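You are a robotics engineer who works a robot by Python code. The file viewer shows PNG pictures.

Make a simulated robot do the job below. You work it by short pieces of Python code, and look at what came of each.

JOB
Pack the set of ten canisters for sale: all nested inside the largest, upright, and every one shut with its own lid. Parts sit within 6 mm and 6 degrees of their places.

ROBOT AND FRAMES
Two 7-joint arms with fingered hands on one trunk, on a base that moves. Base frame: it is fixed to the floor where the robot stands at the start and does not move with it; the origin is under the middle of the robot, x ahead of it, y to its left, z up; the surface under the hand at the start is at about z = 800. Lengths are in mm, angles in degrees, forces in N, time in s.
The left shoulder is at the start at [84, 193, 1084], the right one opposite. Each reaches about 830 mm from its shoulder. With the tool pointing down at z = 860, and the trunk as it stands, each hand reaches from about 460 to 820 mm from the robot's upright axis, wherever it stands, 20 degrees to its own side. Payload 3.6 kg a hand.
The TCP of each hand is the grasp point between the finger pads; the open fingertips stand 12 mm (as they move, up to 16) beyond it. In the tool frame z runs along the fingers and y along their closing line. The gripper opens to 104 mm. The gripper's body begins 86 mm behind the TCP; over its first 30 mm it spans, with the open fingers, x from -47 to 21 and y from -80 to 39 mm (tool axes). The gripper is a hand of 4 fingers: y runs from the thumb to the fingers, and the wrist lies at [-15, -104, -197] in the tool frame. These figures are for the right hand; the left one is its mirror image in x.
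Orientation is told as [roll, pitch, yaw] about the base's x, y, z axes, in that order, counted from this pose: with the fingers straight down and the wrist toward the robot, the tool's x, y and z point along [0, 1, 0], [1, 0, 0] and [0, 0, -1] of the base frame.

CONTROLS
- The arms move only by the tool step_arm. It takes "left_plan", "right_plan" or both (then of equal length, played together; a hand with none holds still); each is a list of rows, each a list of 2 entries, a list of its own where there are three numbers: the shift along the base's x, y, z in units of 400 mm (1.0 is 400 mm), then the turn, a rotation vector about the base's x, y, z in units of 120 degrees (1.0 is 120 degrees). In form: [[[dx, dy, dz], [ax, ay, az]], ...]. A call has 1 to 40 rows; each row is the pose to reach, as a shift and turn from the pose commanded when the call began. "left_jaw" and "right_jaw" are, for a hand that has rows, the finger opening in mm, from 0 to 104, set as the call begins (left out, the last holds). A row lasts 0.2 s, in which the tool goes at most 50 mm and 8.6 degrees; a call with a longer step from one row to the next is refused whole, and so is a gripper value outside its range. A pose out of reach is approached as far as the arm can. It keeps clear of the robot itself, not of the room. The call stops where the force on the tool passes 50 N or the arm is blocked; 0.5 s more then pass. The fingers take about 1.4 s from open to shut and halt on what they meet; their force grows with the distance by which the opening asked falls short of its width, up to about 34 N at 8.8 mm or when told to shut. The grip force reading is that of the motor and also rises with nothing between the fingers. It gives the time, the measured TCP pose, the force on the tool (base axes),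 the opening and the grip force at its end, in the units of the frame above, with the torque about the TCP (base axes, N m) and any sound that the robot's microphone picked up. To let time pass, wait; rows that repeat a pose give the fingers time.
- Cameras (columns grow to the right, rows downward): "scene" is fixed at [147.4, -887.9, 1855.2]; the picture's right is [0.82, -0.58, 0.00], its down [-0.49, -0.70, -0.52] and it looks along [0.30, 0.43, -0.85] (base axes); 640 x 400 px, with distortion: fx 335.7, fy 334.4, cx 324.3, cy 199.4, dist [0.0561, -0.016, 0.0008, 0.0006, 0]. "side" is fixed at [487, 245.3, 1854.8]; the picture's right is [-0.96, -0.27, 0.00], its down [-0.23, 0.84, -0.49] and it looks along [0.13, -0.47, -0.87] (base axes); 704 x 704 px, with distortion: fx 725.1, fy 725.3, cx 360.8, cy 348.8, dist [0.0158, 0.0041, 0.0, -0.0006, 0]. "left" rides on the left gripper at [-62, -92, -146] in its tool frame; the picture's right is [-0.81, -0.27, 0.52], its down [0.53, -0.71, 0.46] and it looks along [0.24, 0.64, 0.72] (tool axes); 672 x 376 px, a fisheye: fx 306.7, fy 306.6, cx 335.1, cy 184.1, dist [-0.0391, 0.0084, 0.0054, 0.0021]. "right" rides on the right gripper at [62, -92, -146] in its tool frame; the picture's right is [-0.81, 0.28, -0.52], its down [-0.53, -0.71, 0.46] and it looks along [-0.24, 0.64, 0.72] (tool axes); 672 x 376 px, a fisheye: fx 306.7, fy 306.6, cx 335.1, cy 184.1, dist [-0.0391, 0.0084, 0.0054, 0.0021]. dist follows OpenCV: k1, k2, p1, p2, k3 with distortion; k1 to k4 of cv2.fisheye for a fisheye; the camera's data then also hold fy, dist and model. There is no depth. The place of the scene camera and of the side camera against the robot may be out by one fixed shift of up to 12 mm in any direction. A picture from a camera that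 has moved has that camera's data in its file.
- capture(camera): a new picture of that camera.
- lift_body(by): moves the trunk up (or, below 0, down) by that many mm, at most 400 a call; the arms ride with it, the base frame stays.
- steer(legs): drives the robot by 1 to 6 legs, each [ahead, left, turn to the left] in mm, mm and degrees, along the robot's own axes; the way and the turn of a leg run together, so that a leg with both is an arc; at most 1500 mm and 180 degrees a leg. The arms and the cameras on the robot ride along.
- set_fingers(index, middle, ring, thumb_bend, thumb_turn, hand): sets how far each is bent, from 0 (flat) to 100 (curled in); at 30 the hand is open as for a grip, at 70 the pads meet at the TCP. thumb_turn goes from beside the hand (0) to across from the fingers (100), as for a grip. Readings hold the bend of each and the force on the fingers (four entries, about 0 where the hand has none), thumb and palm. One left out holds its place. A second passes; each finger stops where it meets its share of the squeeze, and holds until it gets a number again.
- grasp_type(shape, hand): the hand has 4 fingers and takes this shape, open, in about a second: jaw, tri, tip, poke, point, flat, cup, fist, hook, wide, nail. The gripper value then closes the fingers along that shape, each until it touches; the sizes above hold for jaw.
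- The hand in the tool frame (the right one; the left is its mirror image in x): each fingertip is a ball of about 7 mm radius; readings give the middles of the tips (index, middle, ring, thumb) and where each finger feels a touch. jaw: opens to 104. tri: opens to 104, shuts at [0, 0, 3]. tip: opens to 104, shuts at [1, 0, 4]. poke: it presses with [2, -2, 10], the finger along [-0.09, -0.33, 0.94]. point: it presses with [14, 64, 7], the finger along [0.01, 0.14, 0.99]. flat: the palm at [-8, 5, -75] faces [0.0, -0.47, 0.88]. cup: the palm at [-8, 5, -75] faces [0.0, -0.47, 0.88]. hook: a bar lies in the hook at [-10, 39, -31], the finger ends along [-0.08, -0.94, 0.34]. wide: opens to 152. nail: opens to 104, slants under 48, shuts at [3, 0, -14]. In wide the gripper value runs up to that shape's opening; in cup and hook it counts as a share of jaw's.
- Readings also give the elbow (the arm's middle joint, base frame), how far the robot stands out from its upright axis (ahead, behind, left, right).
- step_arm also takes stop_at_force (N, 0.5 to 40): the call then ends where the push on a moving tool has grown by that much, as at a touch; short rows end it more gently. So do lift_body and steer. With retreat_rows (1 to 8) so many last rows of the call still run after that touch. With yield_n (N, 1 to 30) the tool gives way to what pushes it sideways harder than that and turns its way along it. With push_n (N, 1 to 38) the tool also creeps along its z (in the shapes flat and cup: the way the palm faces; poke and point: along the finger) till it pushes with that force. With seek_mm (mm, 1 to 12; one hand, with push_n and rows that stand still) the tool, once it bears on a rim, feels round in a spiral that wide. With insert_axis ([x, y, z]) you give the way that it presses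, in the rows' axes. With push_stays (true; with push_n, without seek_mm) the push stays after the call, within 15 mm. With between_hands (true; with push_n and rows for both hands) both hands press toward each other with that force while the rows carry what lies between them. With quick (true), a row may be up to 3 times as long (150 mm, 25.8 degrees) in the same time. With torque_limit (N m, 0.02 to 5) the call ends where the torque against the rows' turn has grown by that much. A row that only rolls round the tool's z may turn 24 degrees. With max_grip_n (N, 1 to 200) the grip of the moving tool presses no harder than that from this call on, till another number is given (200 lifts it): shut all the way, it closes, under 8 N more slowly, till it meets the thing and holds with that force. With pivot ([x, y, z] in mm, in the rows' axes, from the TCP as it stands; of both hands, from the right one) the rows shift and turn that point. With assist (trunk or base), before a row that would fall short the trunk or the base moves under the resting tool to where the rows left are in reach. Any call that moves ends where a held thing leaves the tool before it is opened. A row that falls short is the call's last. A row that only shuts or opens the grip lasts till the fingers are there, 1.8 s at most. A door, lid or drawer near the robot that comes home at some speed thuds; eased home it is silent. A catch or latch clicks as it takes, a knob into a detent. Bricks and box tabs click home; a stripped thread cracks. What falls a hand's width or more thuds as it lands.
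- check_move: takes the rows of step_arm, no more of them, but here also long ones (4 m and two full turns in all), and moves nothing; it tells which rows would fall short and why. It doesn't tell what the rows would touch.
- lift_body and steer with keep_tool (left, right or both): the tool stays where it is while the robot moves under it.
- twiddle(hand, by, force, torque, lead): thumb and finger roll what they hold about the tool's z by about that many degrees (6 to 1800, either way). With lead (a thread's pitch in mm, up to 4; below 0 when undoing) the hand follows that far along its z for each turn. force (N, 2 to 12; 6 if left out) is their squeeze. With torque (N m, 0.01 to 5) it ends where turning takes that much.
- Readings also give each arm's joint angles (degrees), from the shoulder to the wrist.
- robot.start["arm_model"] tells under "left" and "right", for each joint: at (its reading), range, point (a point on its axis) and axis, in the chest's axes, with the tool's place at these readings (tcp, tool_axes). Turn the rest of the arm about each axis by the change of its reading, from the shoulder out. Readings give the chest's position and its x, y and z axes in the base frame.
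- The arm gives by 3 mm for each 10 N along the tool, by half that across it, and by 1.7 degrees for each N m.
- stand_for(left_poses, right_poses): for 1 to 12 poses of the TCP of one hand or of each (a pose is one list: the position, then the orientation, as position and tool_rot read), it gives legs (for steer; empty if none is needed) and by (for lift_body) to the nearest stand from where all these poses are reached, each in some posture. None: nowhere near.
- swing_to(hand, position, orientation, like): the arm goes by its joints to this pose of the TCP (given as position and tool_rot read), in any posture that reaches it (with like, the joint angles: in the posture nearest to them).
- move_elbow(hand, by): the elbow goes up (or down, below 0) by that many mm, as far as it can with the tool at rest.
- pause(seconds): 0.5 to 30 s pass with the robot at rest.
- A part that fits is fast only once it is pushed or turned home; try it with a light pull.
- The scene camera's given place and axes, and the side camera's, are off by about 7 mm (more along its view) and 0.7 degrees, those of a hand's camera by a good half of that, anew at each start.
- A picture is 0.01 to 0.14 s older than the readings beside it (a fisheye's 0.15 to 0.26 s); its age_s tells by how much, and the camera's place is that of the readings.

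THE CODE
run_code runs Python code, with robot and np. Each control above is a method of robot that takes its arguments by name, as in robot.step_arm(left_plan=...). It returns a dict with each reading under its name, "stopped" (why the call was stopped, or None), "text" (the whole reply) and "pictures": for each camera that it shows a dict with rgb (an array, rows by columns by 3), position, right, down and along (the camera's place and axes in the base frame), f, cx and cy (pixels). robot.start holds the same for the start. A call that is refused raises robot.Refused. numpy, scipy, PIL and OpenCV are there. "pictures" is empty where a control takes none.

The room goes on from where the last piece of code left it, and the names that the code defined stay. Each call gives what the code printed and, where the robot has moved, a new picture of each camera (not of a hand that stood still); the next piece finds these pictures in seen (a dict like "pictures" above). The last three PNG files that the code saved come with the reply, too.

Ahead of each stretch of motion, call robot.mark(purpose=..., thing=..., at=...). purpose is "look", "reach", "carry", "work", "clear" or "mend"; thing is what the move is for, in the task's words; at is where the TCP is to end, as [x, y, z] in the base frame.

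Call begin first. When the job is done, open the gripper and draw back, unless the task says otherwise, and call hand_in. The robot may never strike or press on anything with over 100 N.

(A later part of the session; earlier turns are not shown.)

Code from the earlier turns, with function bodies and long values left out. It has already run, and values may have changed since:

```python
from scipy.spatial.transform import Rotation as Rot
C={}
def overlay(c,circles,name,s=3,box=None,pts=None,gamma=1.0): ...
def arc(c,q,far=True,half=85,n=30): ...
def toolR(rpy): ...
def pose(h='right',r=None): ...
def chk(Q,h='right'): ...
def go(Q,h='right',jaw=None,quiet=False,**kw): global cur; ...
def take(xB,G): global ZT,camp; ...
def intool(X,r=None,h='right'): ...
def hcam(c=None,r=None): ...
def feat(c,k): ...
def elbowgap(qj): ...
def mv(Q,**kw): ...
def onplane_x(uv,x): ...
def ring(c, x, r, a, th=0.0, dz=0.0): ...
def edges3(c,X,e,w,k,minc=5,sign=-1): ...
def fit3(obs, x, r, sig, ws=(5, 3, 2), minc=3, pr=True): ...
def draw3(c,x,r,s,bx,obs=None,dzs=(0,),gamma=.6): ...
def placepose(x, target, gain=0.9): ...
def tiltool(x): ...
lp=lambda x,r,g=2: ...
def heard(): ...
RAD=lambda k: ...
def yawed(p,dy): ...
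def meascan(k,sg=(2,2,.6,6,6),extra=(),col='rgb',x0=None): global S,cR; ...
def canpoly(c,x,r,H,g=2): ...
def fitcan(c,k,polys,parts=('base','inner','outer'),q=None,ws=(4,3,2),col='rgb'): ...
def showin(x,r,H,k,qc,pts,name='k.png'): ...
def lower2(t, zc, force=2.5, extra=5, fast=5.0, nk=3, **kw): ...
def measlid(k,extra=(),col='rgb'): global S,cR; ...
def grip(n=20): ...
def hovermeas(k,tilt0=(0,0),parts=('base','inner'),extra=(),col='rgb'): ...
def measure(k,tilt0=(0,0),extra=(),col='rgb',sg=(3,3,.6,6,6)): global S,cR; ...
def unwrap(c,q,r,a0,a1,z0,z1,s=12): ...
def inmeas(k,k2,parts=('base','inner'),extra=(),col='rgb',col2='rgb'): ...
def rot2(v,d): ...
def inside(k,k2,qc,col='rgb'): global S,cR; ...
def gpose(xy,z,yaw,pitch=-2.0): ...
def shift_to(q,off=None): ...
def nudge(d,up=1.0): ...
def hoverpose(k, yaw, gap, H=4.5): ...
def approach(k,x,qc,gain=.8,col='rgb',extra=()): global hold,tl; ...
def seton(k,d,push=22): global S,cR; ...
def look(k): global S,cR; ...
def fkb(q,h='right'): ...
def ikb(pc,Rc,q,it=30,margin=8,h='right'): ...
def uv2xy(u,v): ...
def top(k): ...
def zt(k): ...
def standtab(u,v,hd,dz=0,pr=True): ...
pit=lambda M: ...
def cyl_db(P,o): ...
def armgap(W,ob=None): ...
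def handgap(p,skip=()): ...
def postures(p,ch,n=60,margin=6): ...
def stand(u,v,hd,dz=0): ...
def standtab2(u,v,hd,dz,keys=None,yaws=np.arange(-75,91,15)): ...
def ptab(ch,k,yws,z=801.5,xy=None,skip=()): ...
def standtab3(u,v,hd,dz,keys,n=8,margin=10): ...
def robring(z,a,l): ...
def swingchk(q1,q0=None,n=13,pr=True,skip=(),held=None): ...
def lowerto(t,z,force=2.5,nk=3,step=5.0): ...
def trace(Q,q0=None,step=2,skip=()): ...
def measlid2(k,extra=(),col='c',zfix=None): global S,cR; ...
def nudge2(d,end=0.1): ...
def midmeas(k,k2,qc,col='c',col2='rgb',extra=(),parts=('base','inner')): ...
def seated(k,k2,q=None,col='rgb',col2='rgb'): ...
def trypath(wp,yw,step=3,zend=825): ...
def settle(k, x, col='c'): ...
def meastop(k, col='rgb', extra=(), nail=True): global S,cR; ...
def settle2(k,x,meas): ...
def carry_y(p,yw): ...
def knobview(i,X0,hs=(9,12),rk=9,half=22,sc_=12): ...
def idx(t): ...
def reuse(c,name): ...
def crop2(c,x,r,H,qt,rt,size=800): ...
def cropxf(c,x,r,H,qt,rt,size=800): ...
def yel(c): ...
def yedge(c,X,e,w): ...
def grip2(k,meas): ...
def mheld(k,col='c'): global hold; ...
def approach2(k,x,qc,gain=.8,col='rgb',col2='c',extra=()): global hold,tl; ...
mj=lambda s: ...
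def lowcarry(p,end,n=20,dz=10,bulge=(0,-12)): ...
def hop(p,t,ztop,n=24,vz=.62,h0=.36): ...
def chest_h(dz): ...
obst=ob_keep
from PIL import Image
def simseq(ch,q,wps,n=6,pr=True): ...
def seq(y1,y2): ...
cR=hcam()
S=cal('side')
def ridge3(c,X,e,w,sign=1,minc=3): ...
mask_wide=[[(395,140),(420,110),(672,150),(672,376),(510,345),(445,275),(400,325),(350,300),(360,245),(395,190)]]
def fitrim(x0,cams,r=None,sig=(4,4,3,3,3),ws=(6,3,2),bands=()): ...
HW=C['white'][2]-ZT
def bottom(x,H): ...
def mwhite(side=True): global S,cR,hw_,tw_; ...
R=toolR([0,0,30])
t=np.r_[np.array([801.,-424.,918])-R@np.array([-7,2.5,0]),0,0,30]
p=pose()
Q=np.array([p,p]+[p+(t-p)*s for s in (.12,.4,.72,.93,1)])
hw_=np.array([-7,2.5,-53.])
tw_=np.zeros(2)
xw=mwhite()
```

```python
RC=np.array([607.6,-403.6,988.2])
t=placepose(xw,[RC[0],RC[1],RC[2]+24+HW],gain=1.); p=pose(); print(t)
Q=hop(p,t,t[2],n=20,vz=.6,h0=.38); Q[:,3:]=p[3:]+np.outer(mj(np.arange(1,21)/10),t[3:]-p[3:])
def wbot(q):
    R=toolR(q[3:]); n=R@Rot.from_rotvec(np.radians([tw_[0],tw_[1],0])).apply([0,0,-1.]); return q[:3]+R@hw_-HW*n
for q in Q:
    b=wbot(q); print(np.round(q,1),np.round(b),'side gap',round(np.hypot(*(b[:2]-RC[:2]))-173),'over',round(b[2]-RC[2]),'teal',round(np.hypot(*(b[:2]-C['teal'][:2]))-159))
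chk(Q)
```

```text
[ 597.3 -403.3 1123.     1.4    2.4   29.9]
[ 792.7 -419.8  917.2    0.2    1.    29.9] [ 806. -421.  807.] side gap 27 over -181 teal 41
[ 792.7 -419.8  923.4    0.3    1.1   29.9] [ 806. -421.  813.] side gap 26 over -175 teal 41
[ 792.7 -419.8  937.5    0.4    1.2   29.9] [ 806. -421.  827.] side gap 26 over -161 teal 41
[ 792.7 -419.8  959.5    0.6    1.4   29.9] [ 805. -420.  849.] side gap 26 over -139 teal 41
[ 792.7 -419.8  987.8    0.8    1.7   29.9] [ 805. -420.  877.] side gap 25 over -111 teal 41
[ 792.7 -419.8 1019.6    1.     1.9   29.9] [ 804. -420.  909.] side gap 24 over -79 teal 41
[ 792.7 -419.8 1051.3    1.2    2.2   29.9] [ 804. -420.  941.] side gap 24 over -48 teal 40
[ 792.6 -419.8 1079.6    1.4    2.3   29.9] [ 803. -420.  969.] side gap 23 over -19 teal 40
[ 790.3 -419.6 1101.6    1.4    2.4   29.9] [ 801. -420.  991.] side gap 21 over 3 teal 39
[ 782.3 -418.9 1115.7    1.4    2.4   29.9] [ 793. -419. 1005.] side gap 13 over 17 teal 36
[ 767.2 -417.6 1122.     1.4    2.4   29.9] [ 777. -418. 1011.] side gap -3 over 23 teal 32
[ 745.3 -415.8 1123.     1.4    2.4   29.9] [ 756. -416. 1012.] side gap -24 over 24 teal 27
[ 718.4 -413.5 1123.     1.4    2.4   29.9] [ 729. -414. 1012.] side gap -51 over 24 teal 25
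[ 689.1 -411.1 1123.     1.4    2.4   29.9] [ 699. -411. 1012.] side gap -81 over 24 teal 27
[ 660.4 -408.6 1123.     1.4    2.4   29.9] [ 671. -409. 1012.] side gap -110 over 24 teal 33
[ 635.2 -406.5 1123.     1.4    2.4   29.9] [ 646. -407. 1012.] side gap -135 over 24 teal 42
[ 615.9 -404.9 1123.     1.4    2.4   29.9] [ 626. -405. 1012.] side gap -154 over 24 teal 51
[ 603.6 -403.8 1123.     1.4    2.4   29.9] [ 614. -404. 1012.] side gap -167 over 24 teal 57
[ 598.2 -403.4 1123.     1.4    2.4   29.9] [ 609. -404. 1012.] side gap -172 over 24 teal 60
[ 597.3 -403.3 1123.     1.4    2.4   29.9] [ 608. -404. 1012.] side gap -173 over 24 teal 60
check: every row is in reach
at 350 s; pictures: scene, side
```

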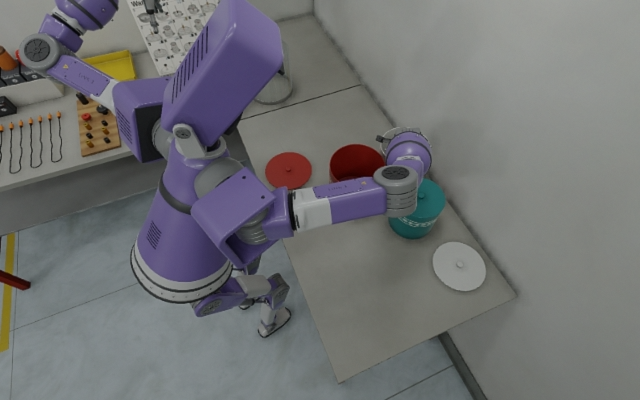

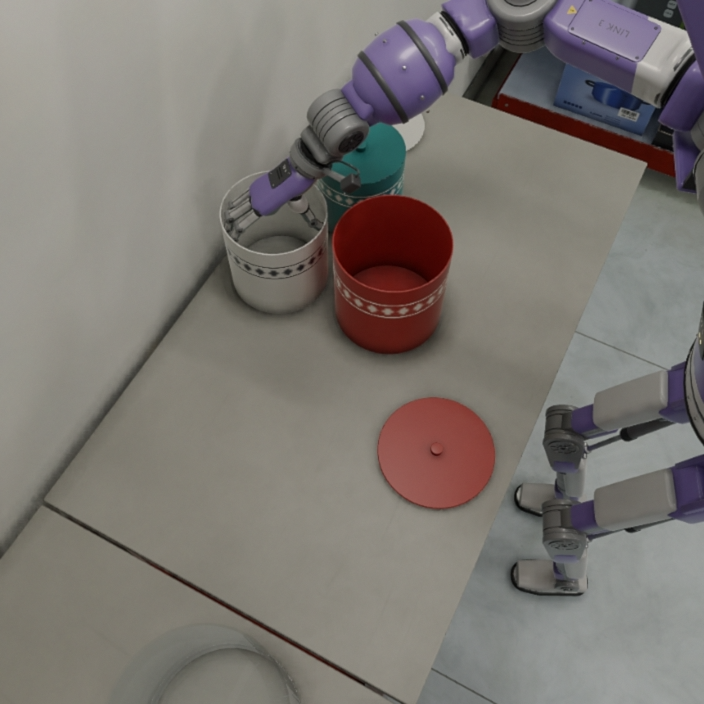

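```python
robot.mark(purpose='carry',thing='white canister',at=[597.,-403.,917.])
obst.pop('white')
go(np.vstack([Q,Q[-1:]]))
xw=mwhite()
def mred(x,parts=('base','inner'),q=None,col='c',extra=()):
    pl=mask_wide+[canpoly(cR,x,RAD('white'),HW)]+list(extra)
    qc,uv=fitcan(cR,'red',pl,parts,q=RC if q is None else q,col=col,ws=(6,4,3,2))
    showin(x,RAD('white'),HW,'red',qc,uv); b=bottom(x,HW); print('  bottom-red',b[:2]-qc[:2],'top-red',x[:2]-qc[:2],'gap',round(b[2]-qc[2],1)); return qc
qr=mred(xw)
```

```text
t 354.9 stop None | pos [596.3, -402.7, 1122.0] rot [1.2, 2.4, 30.1] F [-0.2, 0.1, -2.8] T [-0.01, 0.07, 0.0] w 145.3 g 0.1
   tips [[6.1, 79.1, -10.8], [-10.7, 80.0, -10.5], [-28.1, 79.0, -12.6], [1.2, -59.8, -0.6]] ff [0.0, 16.0, 16.0, 0.1, 32.0, 0.1] bend [17.0, 18.0, 16.0, 32.0, 100.0]
   q [150.1, 54.3, -114.2, 125.1, 85.9, -59.0, 50.8] elbow [410.5, -730.9, 1339.5] base [132.7, -330.6, 7.0] chest [170.8, -329.0, 1233.9]
   >> right_touch: [-, [-11.1, 89.9, -27.6], [-32.4, 86.1, -15.6], [4.6, -69.2, 1.2]]
  rim [606.76, -396.24, 1177.38, -7.6, -2.68] +- [0.0, 0.1, 0.1, 0.1, 0.1] n [80] res 0.09
  in tool [  1.5  10.  -55.8] tilt [-0.9 -9.1] bottom [ 614.6 -418.4 1011.3]
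  can red [604.86, -401.73, 988.2] n [33, 25] res [0.6, -0.84]
  bottom-red [  9.7 -16.7] top-red [1.9 5.5] gap 23.1
at 355 s; pictures: scene, right, side, a.png, k.png
```

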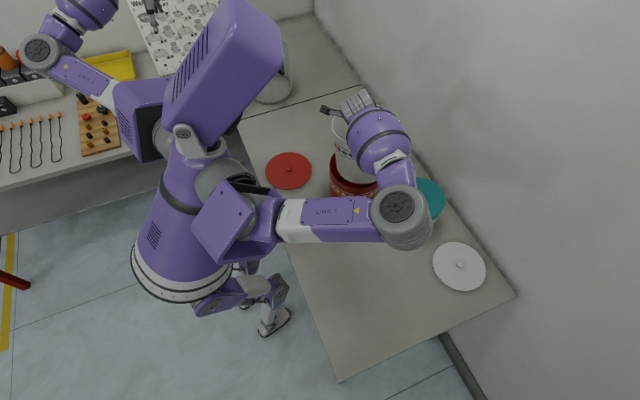

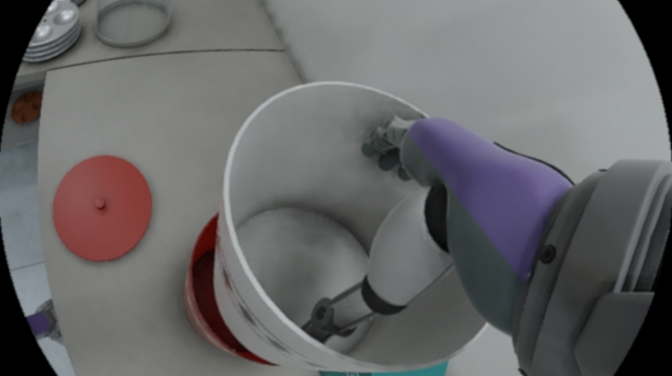

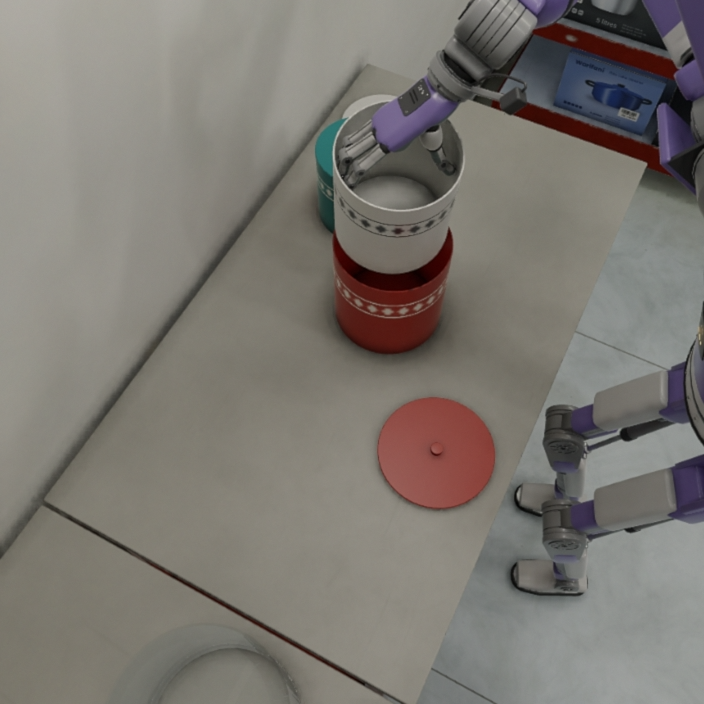

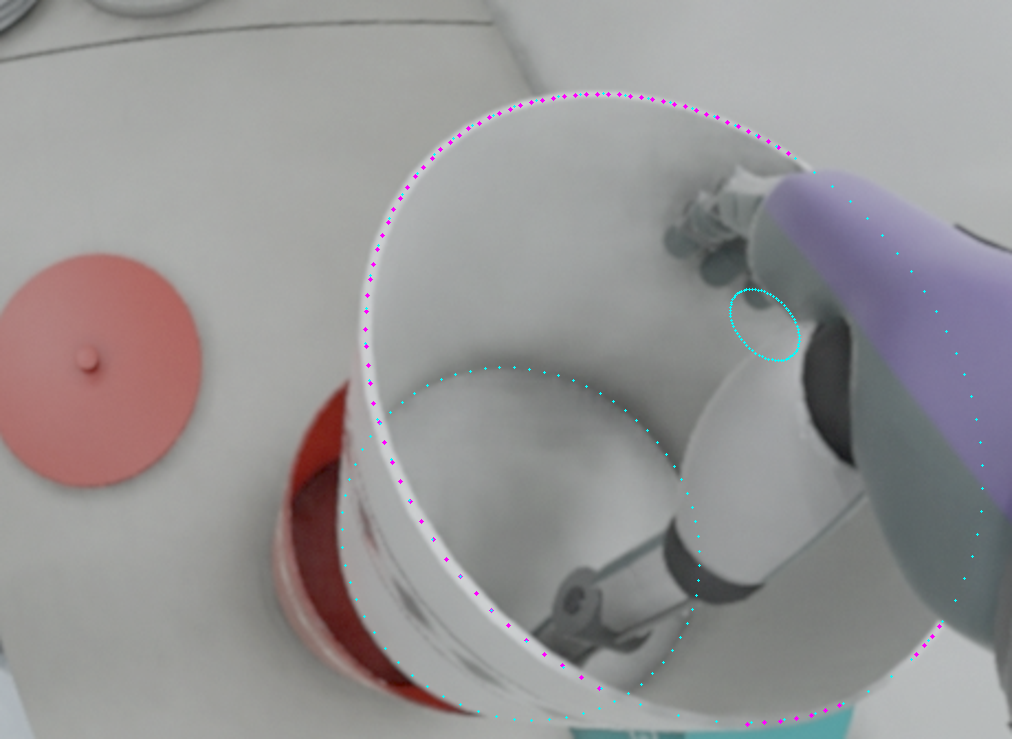

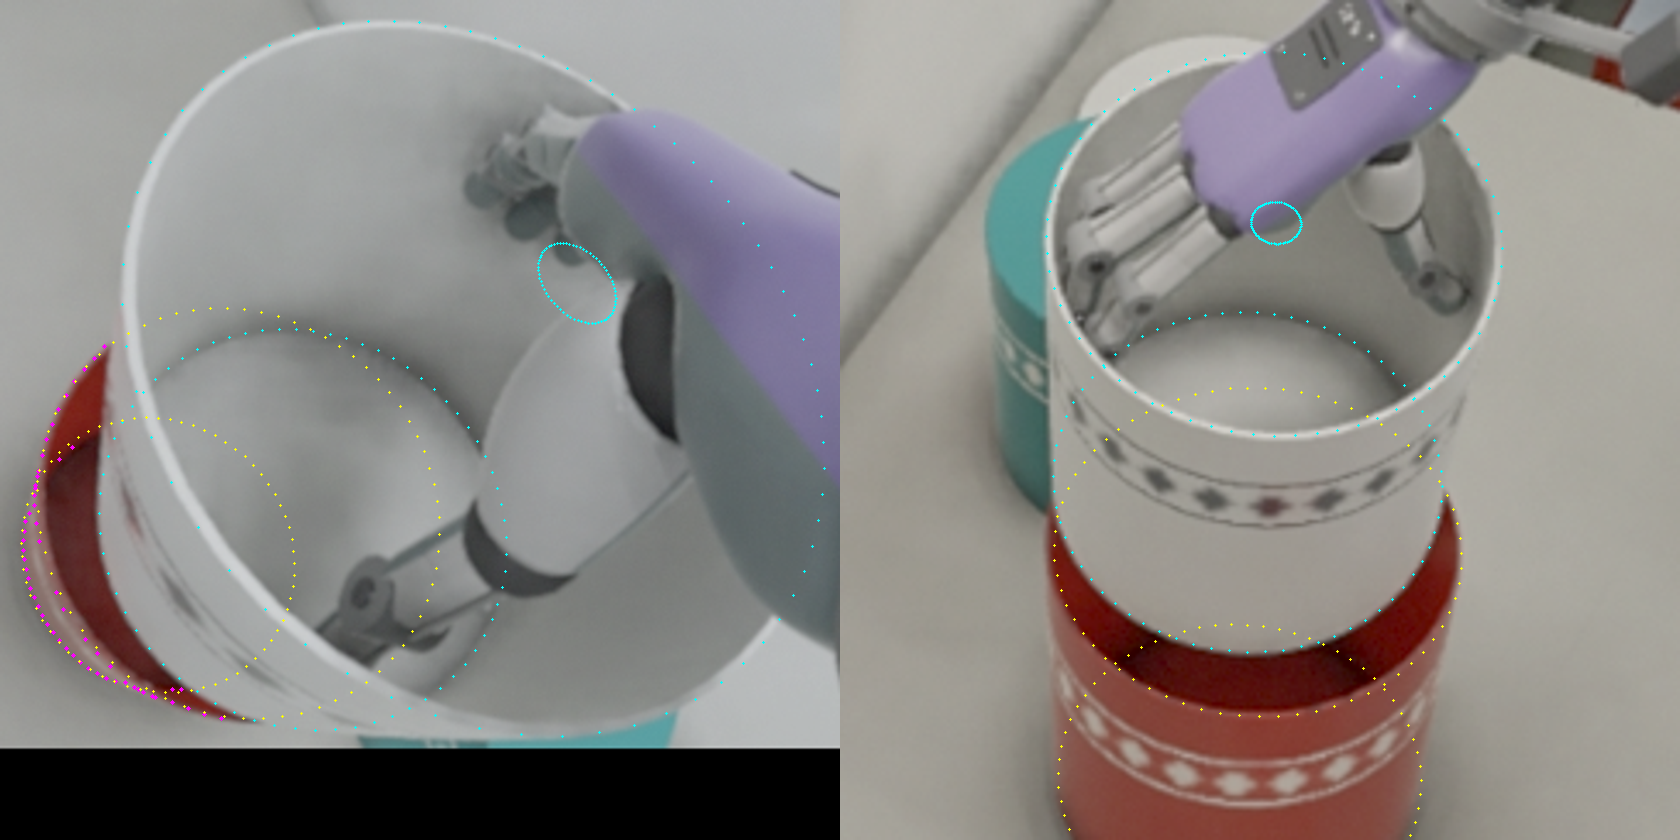

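```python
c2=hcam(seen['right']); x2,ob=fitrim(xw,[(c2,mask_wide)],ws=(5,3,2)); print(tiltool(x2),intool(x2),seen['right'].get('age_s'))
xw2=mwhite()
r=robot.check_move(right_plan=[[[0,0,0],[0,0,0]]]); print(r['text'][:600])
```

```text
rim [606.77, -396.23, 1177.37, -7.61, -2.69] +- [0.0, 0.1, 0.1, 0.1, 0.1] n [80] res 0.08
[-0.9 -9.1] [  1.5  10.  -55.8] 0.214
  rim [606.77, -396.22, 1177.38, -7.62, -2.7] +- [0.0, 0.1, 0.1, 0.1, 0.1] n [80] res 0.08
  in tool [  1.5  10.  -55.8] tilt [-0.9 -9.1] bottom [ 614.6 -418.4 1011.3]
every row is in reach
right fingertips at the last pose, as now bent (base frame): [[664.0, -359.0, 1132.0], [674.0, -373.0, 1130.0], [682.0, -388.0, 1133.0], [546.0, -432.0, 1127.0]]
at 355 s; pictures: scene, side, a.png
```

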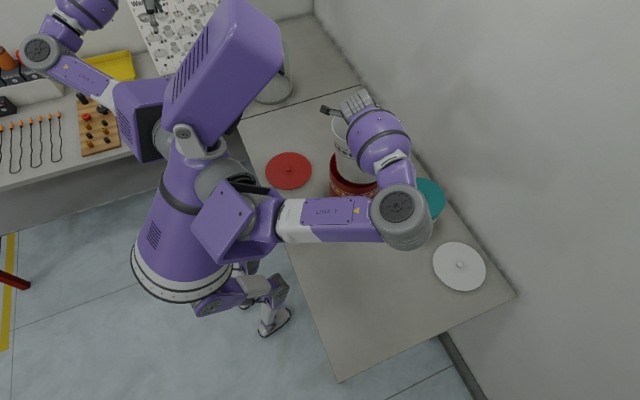

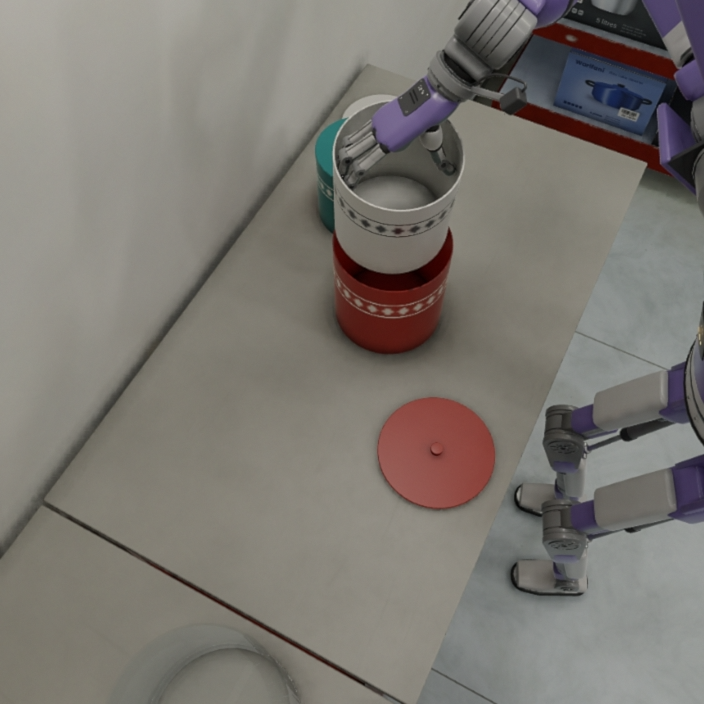

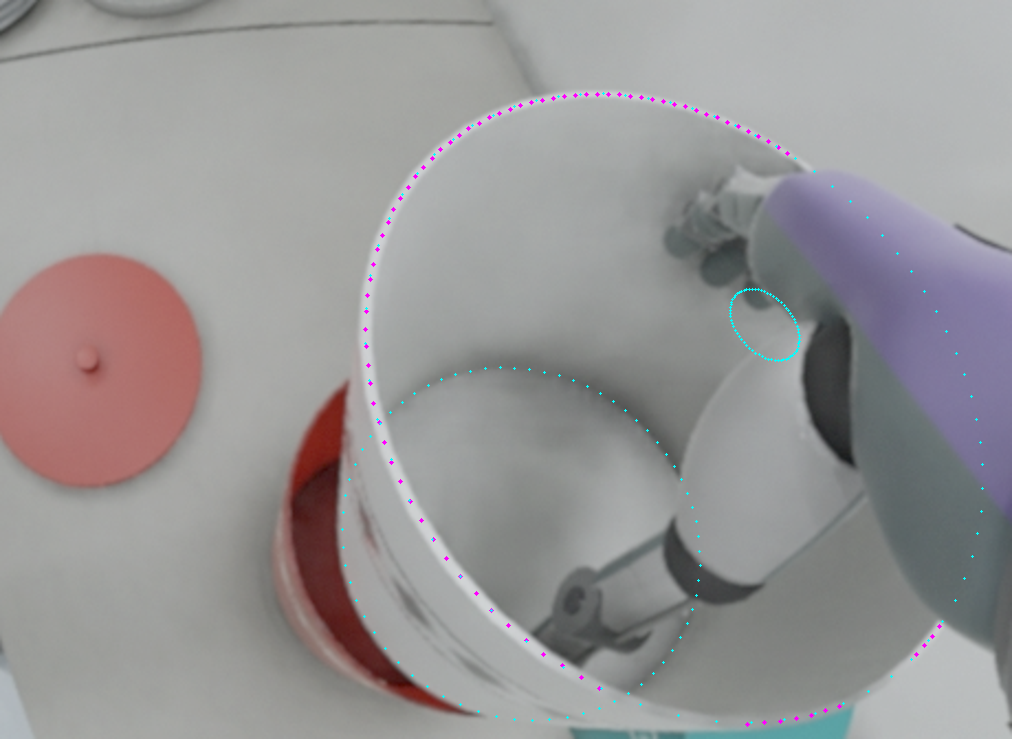

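```python
t=placepose(xw2,[RC[0],RC[1],RC[2]+13+HW],gain=1.); p=pose(); print(t)
s=mj(np.arange(1,6)/5.5); s/=s[-1]; Q=p+np.outer(s,t-p); Q[:,2]=p[2]+(t[2]-p[2])*s**2
go(np.vstack([Q,Q[-1:]]))
xw=mwhite(); xs,ob=fitrim(xw,[(cR,mask_wide),(S,[])],ws=(3,2)); print(bottom(xs,HW))
qr=mred(xw)
```

```text
[ 594.5 -402.7 1113.7    9.1    0.9   30.3]
t 356.4 stop None | pos [595.3, -403.5, 1114.9] rot [9.3, 1.1, 30.4] F [-0.5, 0.4, -2.5] T [-0.03, 0.04, -0.01] w 145.3 g 0.0
   tips [[6.1, 79.1, -10.8], [-11.5, 79.4, -9.5], [-28.1, 79.0, -12.6], [1.2, -59.8, -0.6]] ff [0.1, 15.1, 17.9, 0.1, 33.3, 0.0] bend [17.0, 18.0, 16.0, 32.0, 100.0]
   q [146.7, 59.5, -113.5, 124.6, 88.9, -53.3, 47.5] elbow [396.7, -752.2, 1319.1] base [132.6, -330.5, 7.0] chest [170.8, -329.1, 1233.9]
   >> right_touch: [-, [-9.8, 90.3, -27.1], [-32.5, 85.9, -16.4], [3.5, -70.2, 1.1]]
  rim [608.22, -404.05, 1170.12, -0.7, 0.09] +- [0.0, 0.1, 0.1, 0.1, 0.1] n [86] res 0.09
  in tool [  2.    9.8 -55.8] tilt [-0.7 -9.8] bottom [ 608.  -406.1 1002.4]
  rim [608.29, -404.05, 1170.05, -0.64, 0.17] +- [0.0, 0.0, 0.1, 0.1, 0.1] n [87, 95] res 0.17
[ 607.8 -405.9 1002.3]
  can red [601.38, -402.11, 988.2] n [29, 18] res [0.25, -0.23]
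  bottom-red [ 6.6 -4. ] top-red [ 6.8 -1.9] gap 14.2
at 356 s; pictures: scene, right, side, a.png, k.png
```

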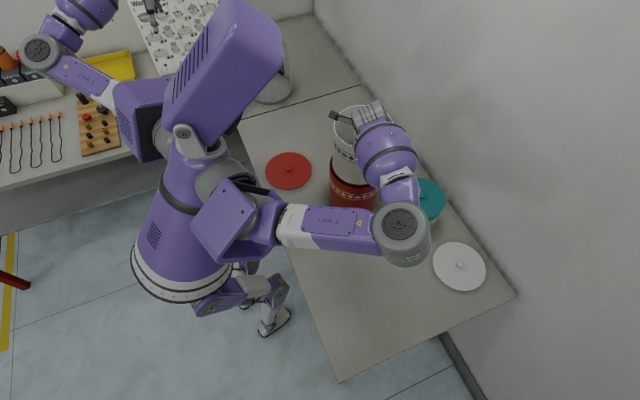

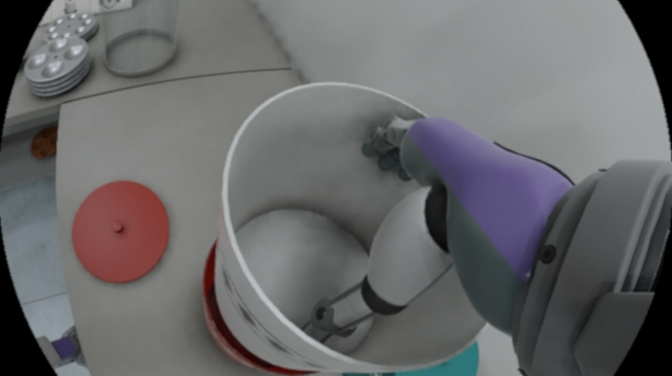

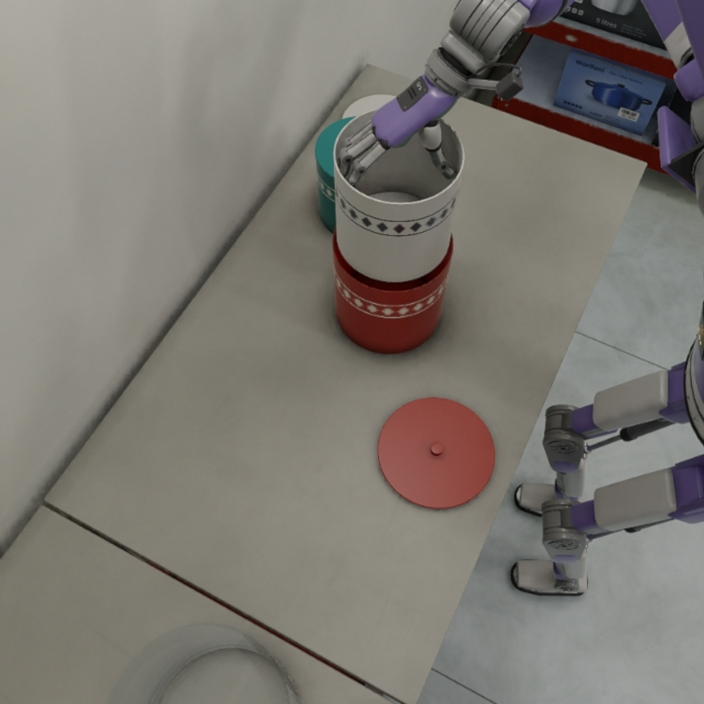

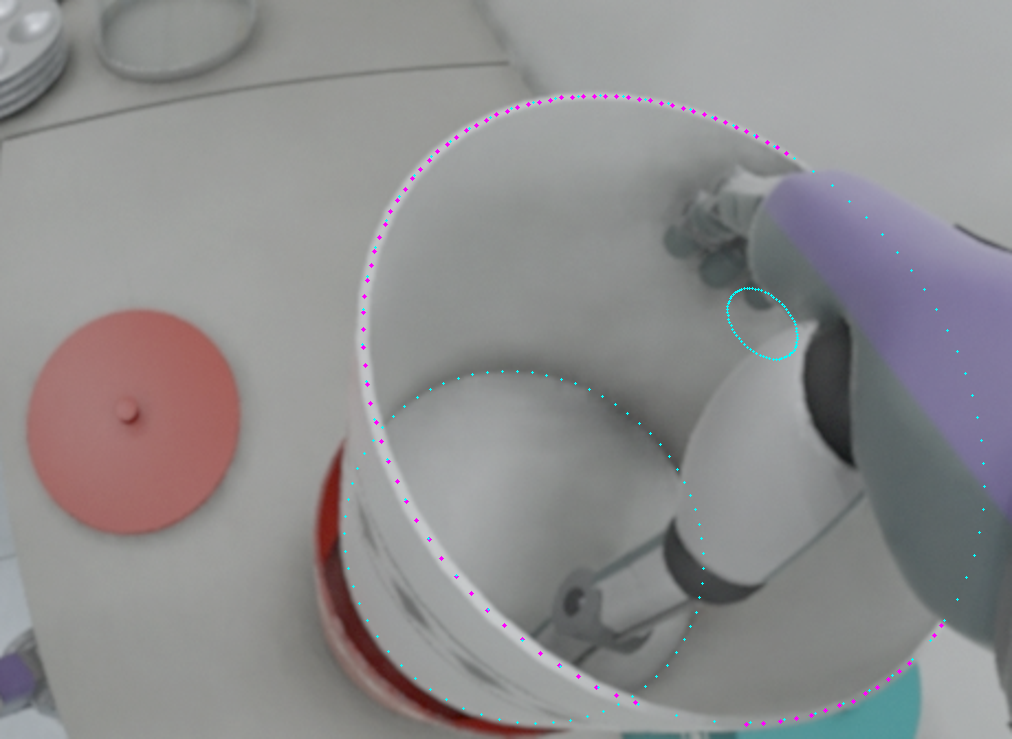

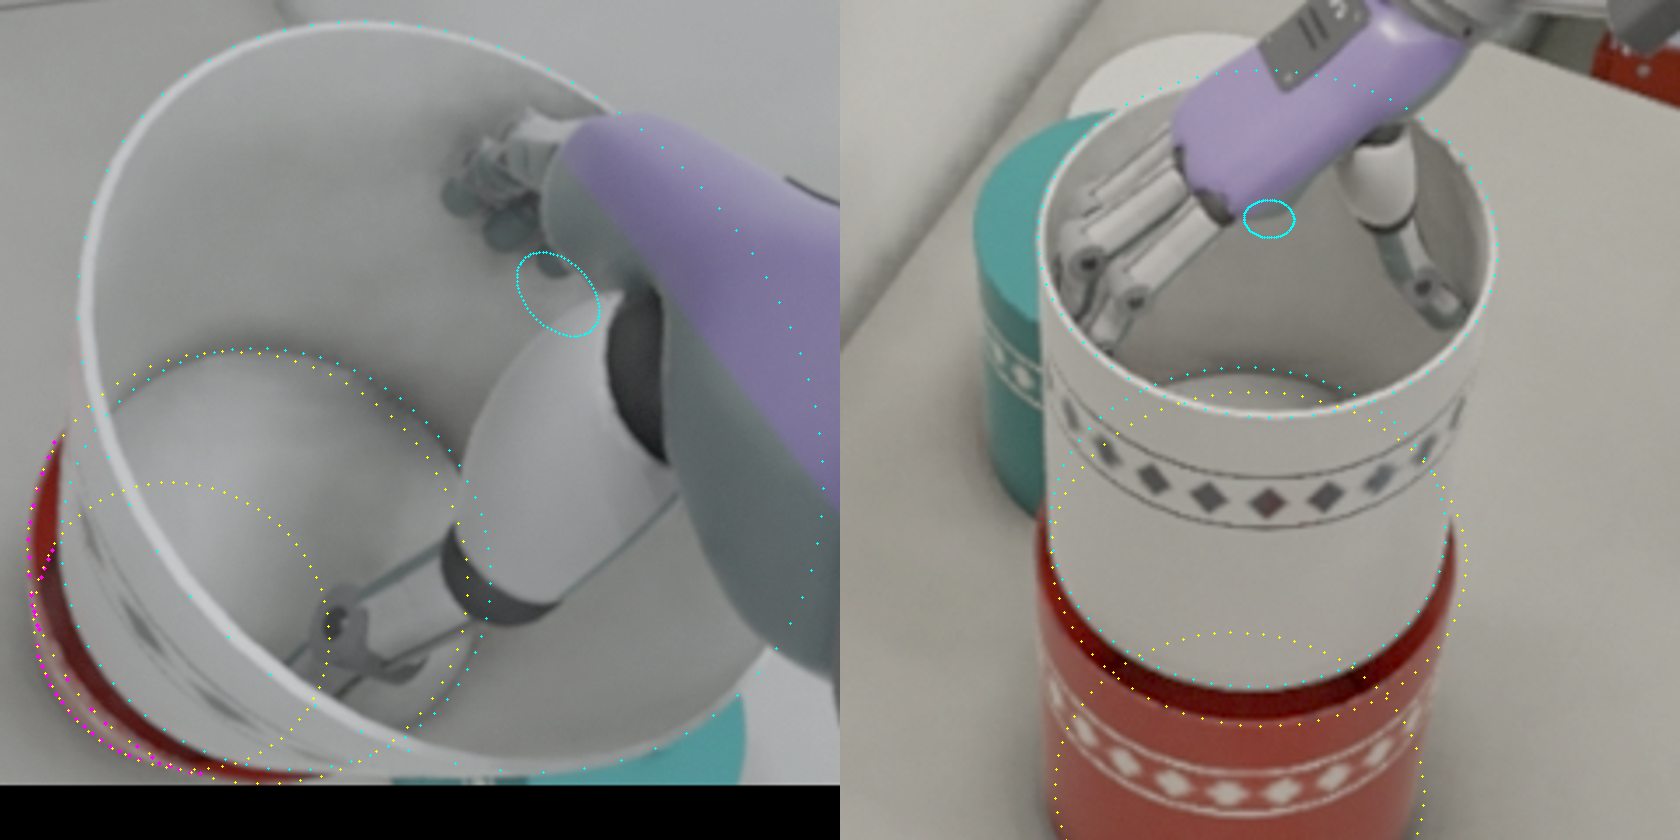

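```python
bw=bottom(xs,HW)
xb,ob=fit3([(S,'c',[],arc(S,bw,False,80,60),0,0)],np.r_[bw,xs[3:]],RAD('white'),[3,3,.01,.01,.01],ws=(5,3,3))
qs_,uv=fitcan(S,'red',[canpoly(S,xs,RAD('white'),HW,1)],('base',),q=RC,col='c',ws=(2.5,2))
qs2,uv2=fitcan(S,'red',[canpoly(S,xs,RAD('white'),HW,1)],('inner',),q=RC,col='rgb',ws=(2.5,2))
a=np.linspace(0,6.283,90)
im=overlay(S,[(*RC,RAD('red'),(255,255,0)),(*RC,RAD('red')-2.1,(255,255,0)),(RC[0],RC[1],ZT,RAD('red'),(255,255,0)),(*bw,RAD('white'))],None,7,(322,205,465,360),gamma=.7)
Image.fromarray(im).save('b.png')
```

```text
fit3 [607.85, -403.26, 1002.33, -0.64, 0.17] +- [0.1, 0.1, 0.0, 0.0, 0.0] n [60] res 0.10
  can red [607.34, -403.9, 988.2] n [40] res [0.04]
  can red [607.8, -403.37, 988.2] n [44] res [-0.05]
at 356 s; pictures: b.png
```

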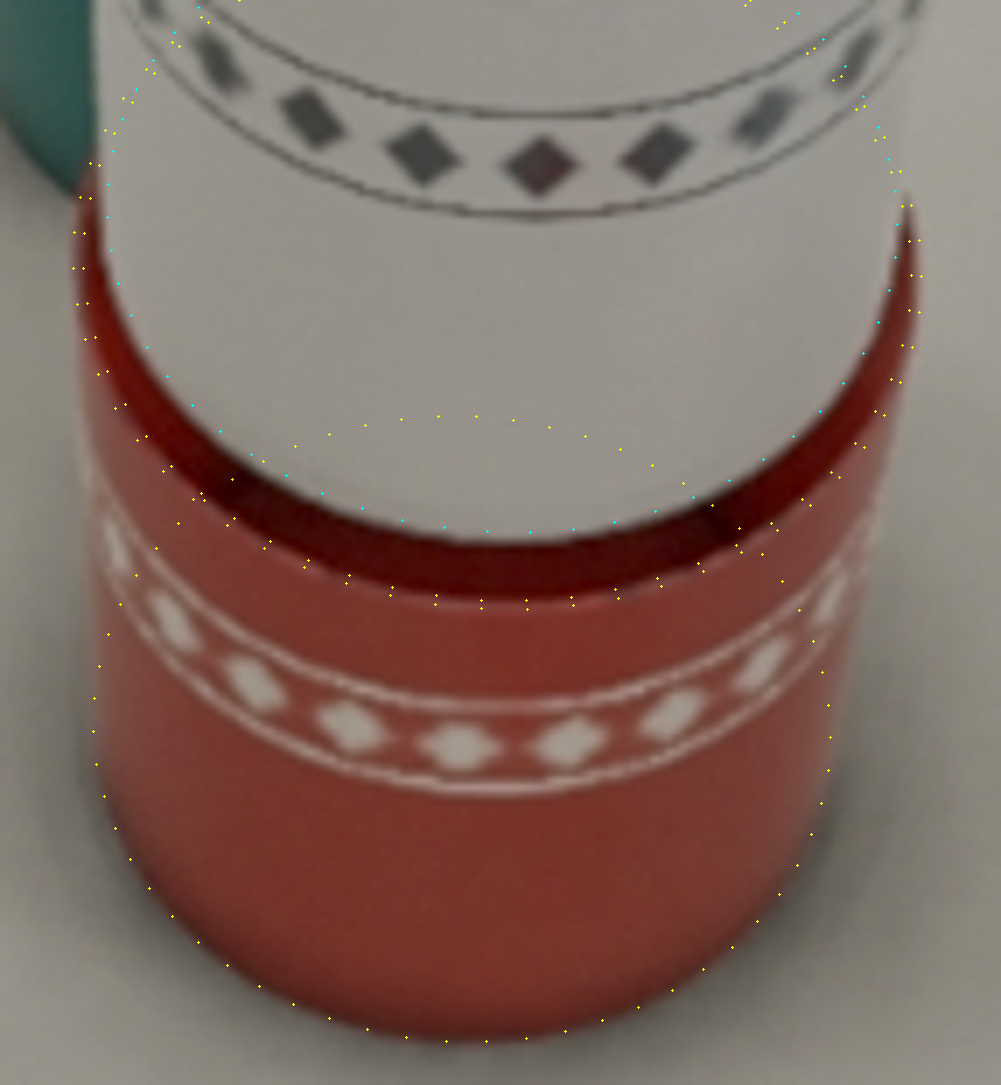

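```python
x_=xs.copy(); x_[3]-=0.2
t=placepose(x_,[RC[0]-.2,RC[1]+.2,xs[2]],gain=1.); print(t-pose())
r=lowerto(t,pose()[2]-30,force=2.5,nk=2)
if r['stopped']: raise RuntimeError('touch')
xw=mwhite()
t=placepose(xw,[RC[0],RC[1],C['white'][2]+2.3+22],gain=1.); p=pose(); print(t-p)
n=11; s=np.arange(1,n+1)/n; Q=p+np.outer(np.clip(s*3,0,1),t-p); Q[:,2]=p[2]+(t[2]-p[2])*(.5-.5*np.cos(np.pi*s))
go(np.vstack([Q,Q[-1:]]))
xw=mwhite()
qr,uv=fitcan(cR,'red',mask_wide,('inner','outer'),q=RC,col='c',ws=(6,4,3,2))
showin(xw,RAD('white'),0,'red',qr,uv)
```

```text
[-0.7  1.5 -0.   0.6 -0.6  0. ]
t 358.1 stop None | pos [595.6, -402.2, 1084.6] rot [9.6, 0.4, 30.5] F [0.3, -0.3, -3.5] T [0.02, 0.02, 0.01] w 145.3 g 0.0
   tips [[6.1, 79.1, -10.8], [-11.3, 80.1, -10.1], [-28.1, 79.0, -12.6], [1.2, -59.8, -0.6]] ff [0.0, 14.9, 19.0, 0.0, 34.3, 0.0] bend [17.0, 18.0, 16.0, 32.0, 100.0]
   q [142.9, 60.3, -114.9, 126.6, 82.3, -50.2, 50.7] elbow [401.0, -755.9, 1309.3] base [132.6, -330.6, 7.0] chest [170.8, -328.9, 1233.9]
   >> right_touch: [-, [-11.0, 89.8, -27.2], [-31.8, 85.8, -15.8], [3.3, -69.2, 1.0]]
  rim [608.5, -403.83, 1139.84, 0.76, -0.1] +- [0.0, 0.1, 0.1, 0.1, 0.1] n [89] res 0.08
  in tool [  1.4   9.9 -55.9] tilt [-0.9 -9. ] bottom [ 608.8 -401.6  972.1]
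[  -1.    -0.5 -144.3   -0.6    0.5   -0. ]
t 360.7 stop None | pos [595.8, -402.4, 940.2] rot [9.5, 0.8, 30.5] F [0.0, -0.8, -2.9] T [0.0, 0.07, 0.01] w 145.3 g 0.1
   tips [[6.1, 79.1, -10.8], [-11.3, 80.1, -10.1], [-27.1, 80.0, -12.8], [1.2, -59.8, -0.6]] ff [0.0, 15.0, 20.5, 0.1, 35.6, 0.0] bend [17.0, 18.0, 16.0, 32.0, 100.0]
   q [121.3, 57.5, -120.6, 123.7, 51.8, -39.0, 64.6] elbow [430.6, -742.7, 1243.7] base [132.6, -330.6, 7.0] chest [169.7, -329.8, 1237.9]
   >> right_touch: [-, [-12.2, 90.3, -27.1], [-31.3, 86.7, -16.2], [5.9, -69.3, 1.1]]
  rim [608.96, -403.68, 995.41, 0.79, 0.48] +- [0.0, 0.1, 0.1, 0.1, 0.1] n [93] res 0.12
  in tool [  1.5   9.9 -55.9] tilt [-0.8 -8.5] bottom [ 607.5 -401.4  827.7]
  can red [605.98, -402.63, 988.2] n [24, 6] res [-0.39, 0.26]
at 361 s; pictures: scene, right, side, a.png, k.png
```

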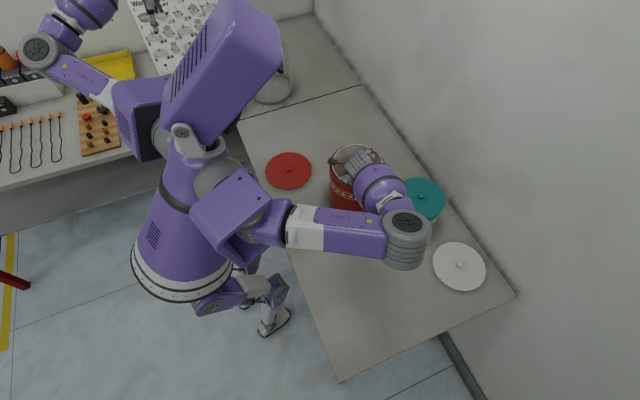

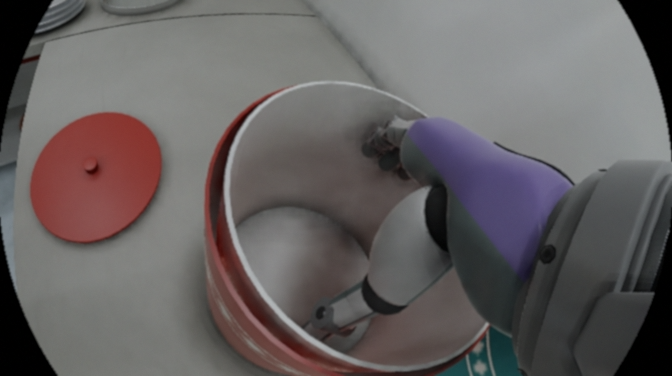

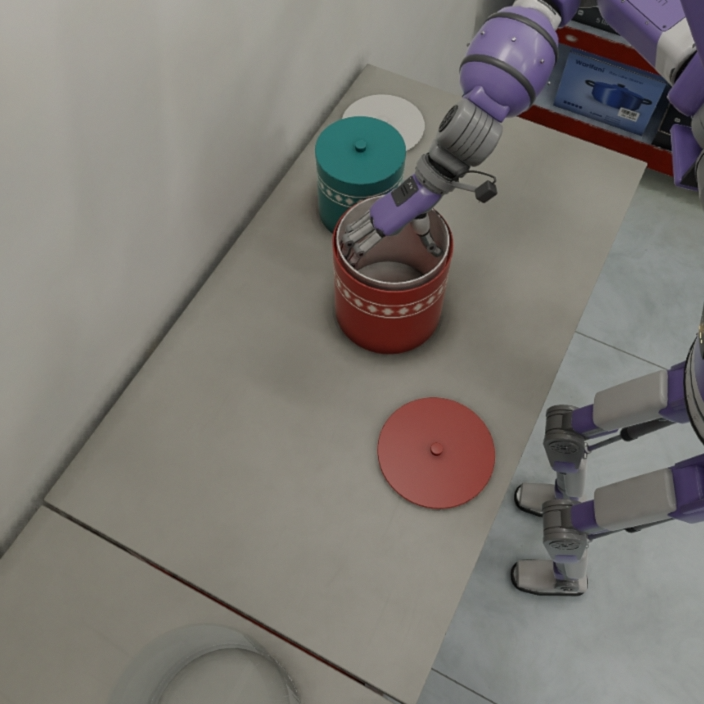

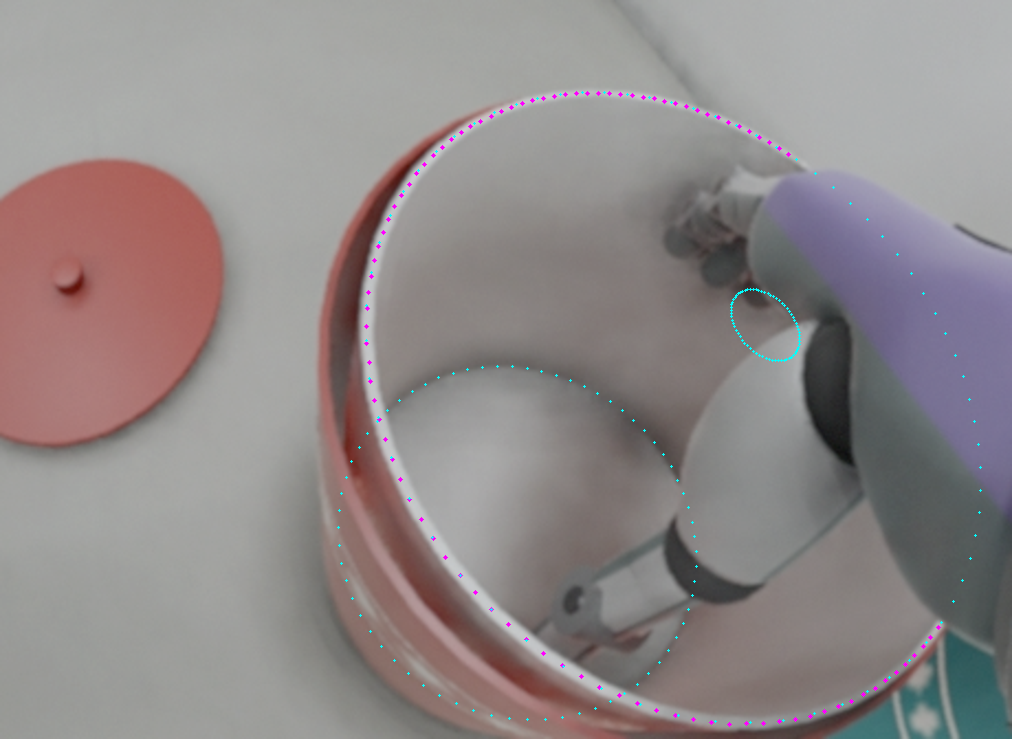

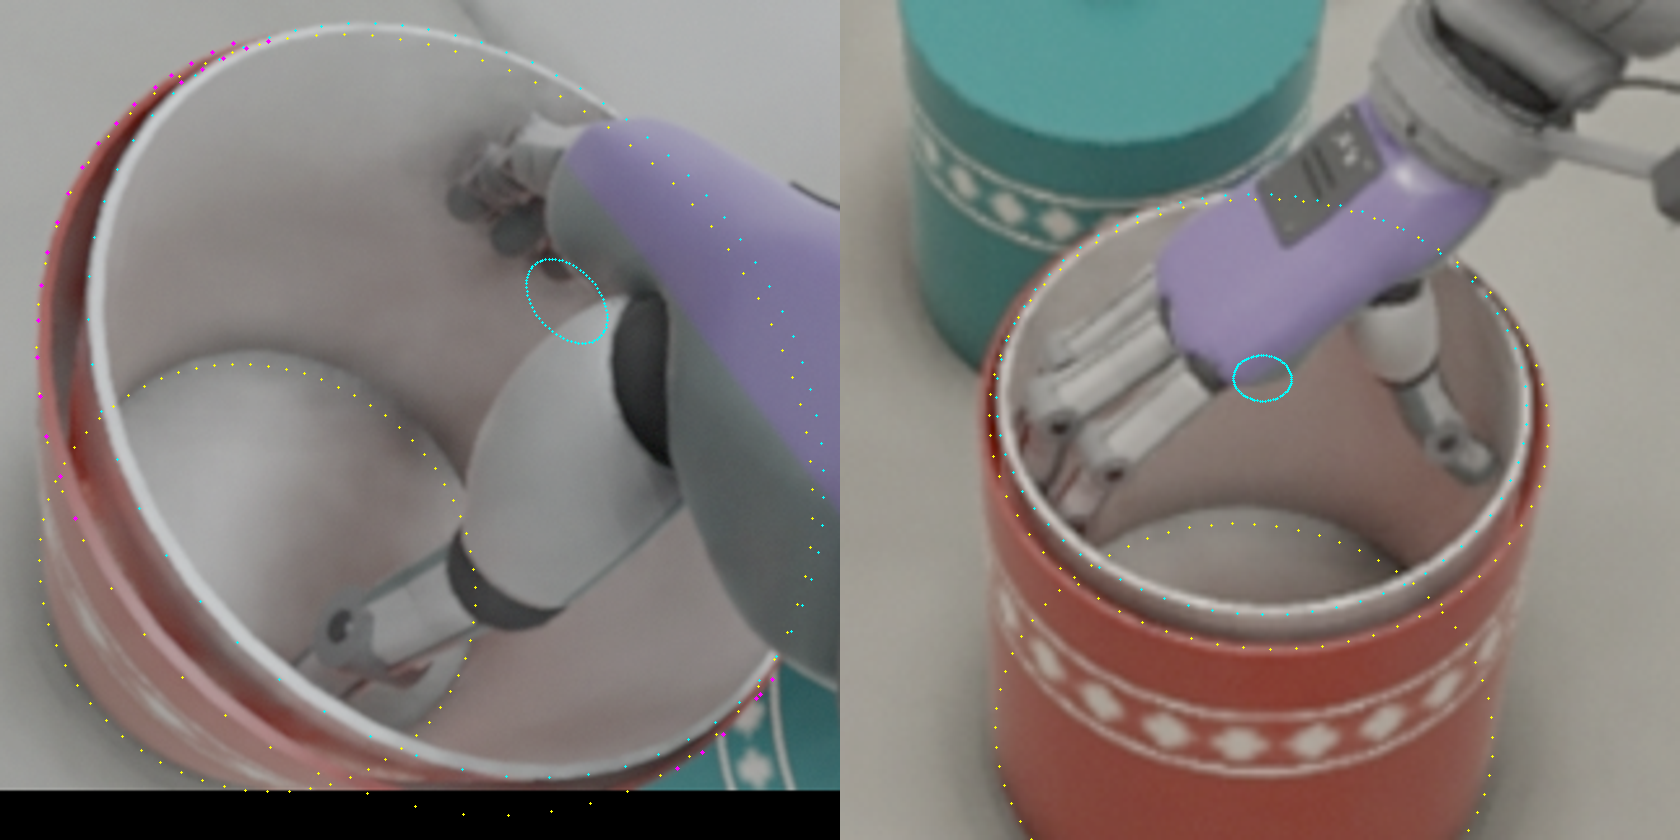

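```python
yt=toolR(pose()[3:])[:2,1]; yt/=np.linalg.norm(yt)
t=placepose(xw,[RC[0]+3*yt[0],RC[1]+3*yt[1],xw[2]],gain=1.); print(t-pose())
zc=pose()[2]-(bottom(xw,HW)[2]-ZT-2.3)
r=lower2(t,zc,force=3.5,extra=4)
xw=mwhite(); print(bottom(xw,HW)[:2]-RC[:2])
```

```text
[ 1.7  0.8 -0.1 -0.9 -0.  -0. ]
t 363.7 stop stopped in row 12 (right hand): the force on the tool changed by as much as was asked; the commanded pose now lies on the row's line, as far along as the tool got | pos [598.1, -399.8, 919.3] rot [8.5, 0.6, 30.4] F [-1.1, -1.6, -0.2] T [-0.08, -0.07, 0.02] w 145.3 g 0.0
   tips [[6.1, 79.1, -10.8], [-12.2, 78.4, -8.7], [-26.2, 78.7, -13.7], [0.3, -60.9, -0.9]] ff [0.0, 14.1, 22.3, 0.1, 36.4, 0.1] bend [17.0, 18.0, 16.0, 32.0, 100.0]
   q [116.9, 56.2, -119.7, 122.3, 46.1, -39.0, 67.4] elbow [430.5, -738.0, 1230.0] base [132.6, -330.6, 7.0] chest [169.5, -329.8, 1237.9]
   >> right_touch: [-, [-13.0, 89.6, -27.3], [-31.6, 87.0, -15.3], [4.6, -70.1, 0.1]]
  rim [610.55, -400.65, 974.29, -0.02, 0.29] +- [0.1, 0.1, 0.1, 0.1, 0.1] n [74] res 0.10
  in tool [  1.2   9.7 -55.5] tilt [-0.3 -8.3] bottom [ 609.7 -400.7  806.6]
[2.1 2.9]
at 364 s; pictures: scene, right, side, a.png
```

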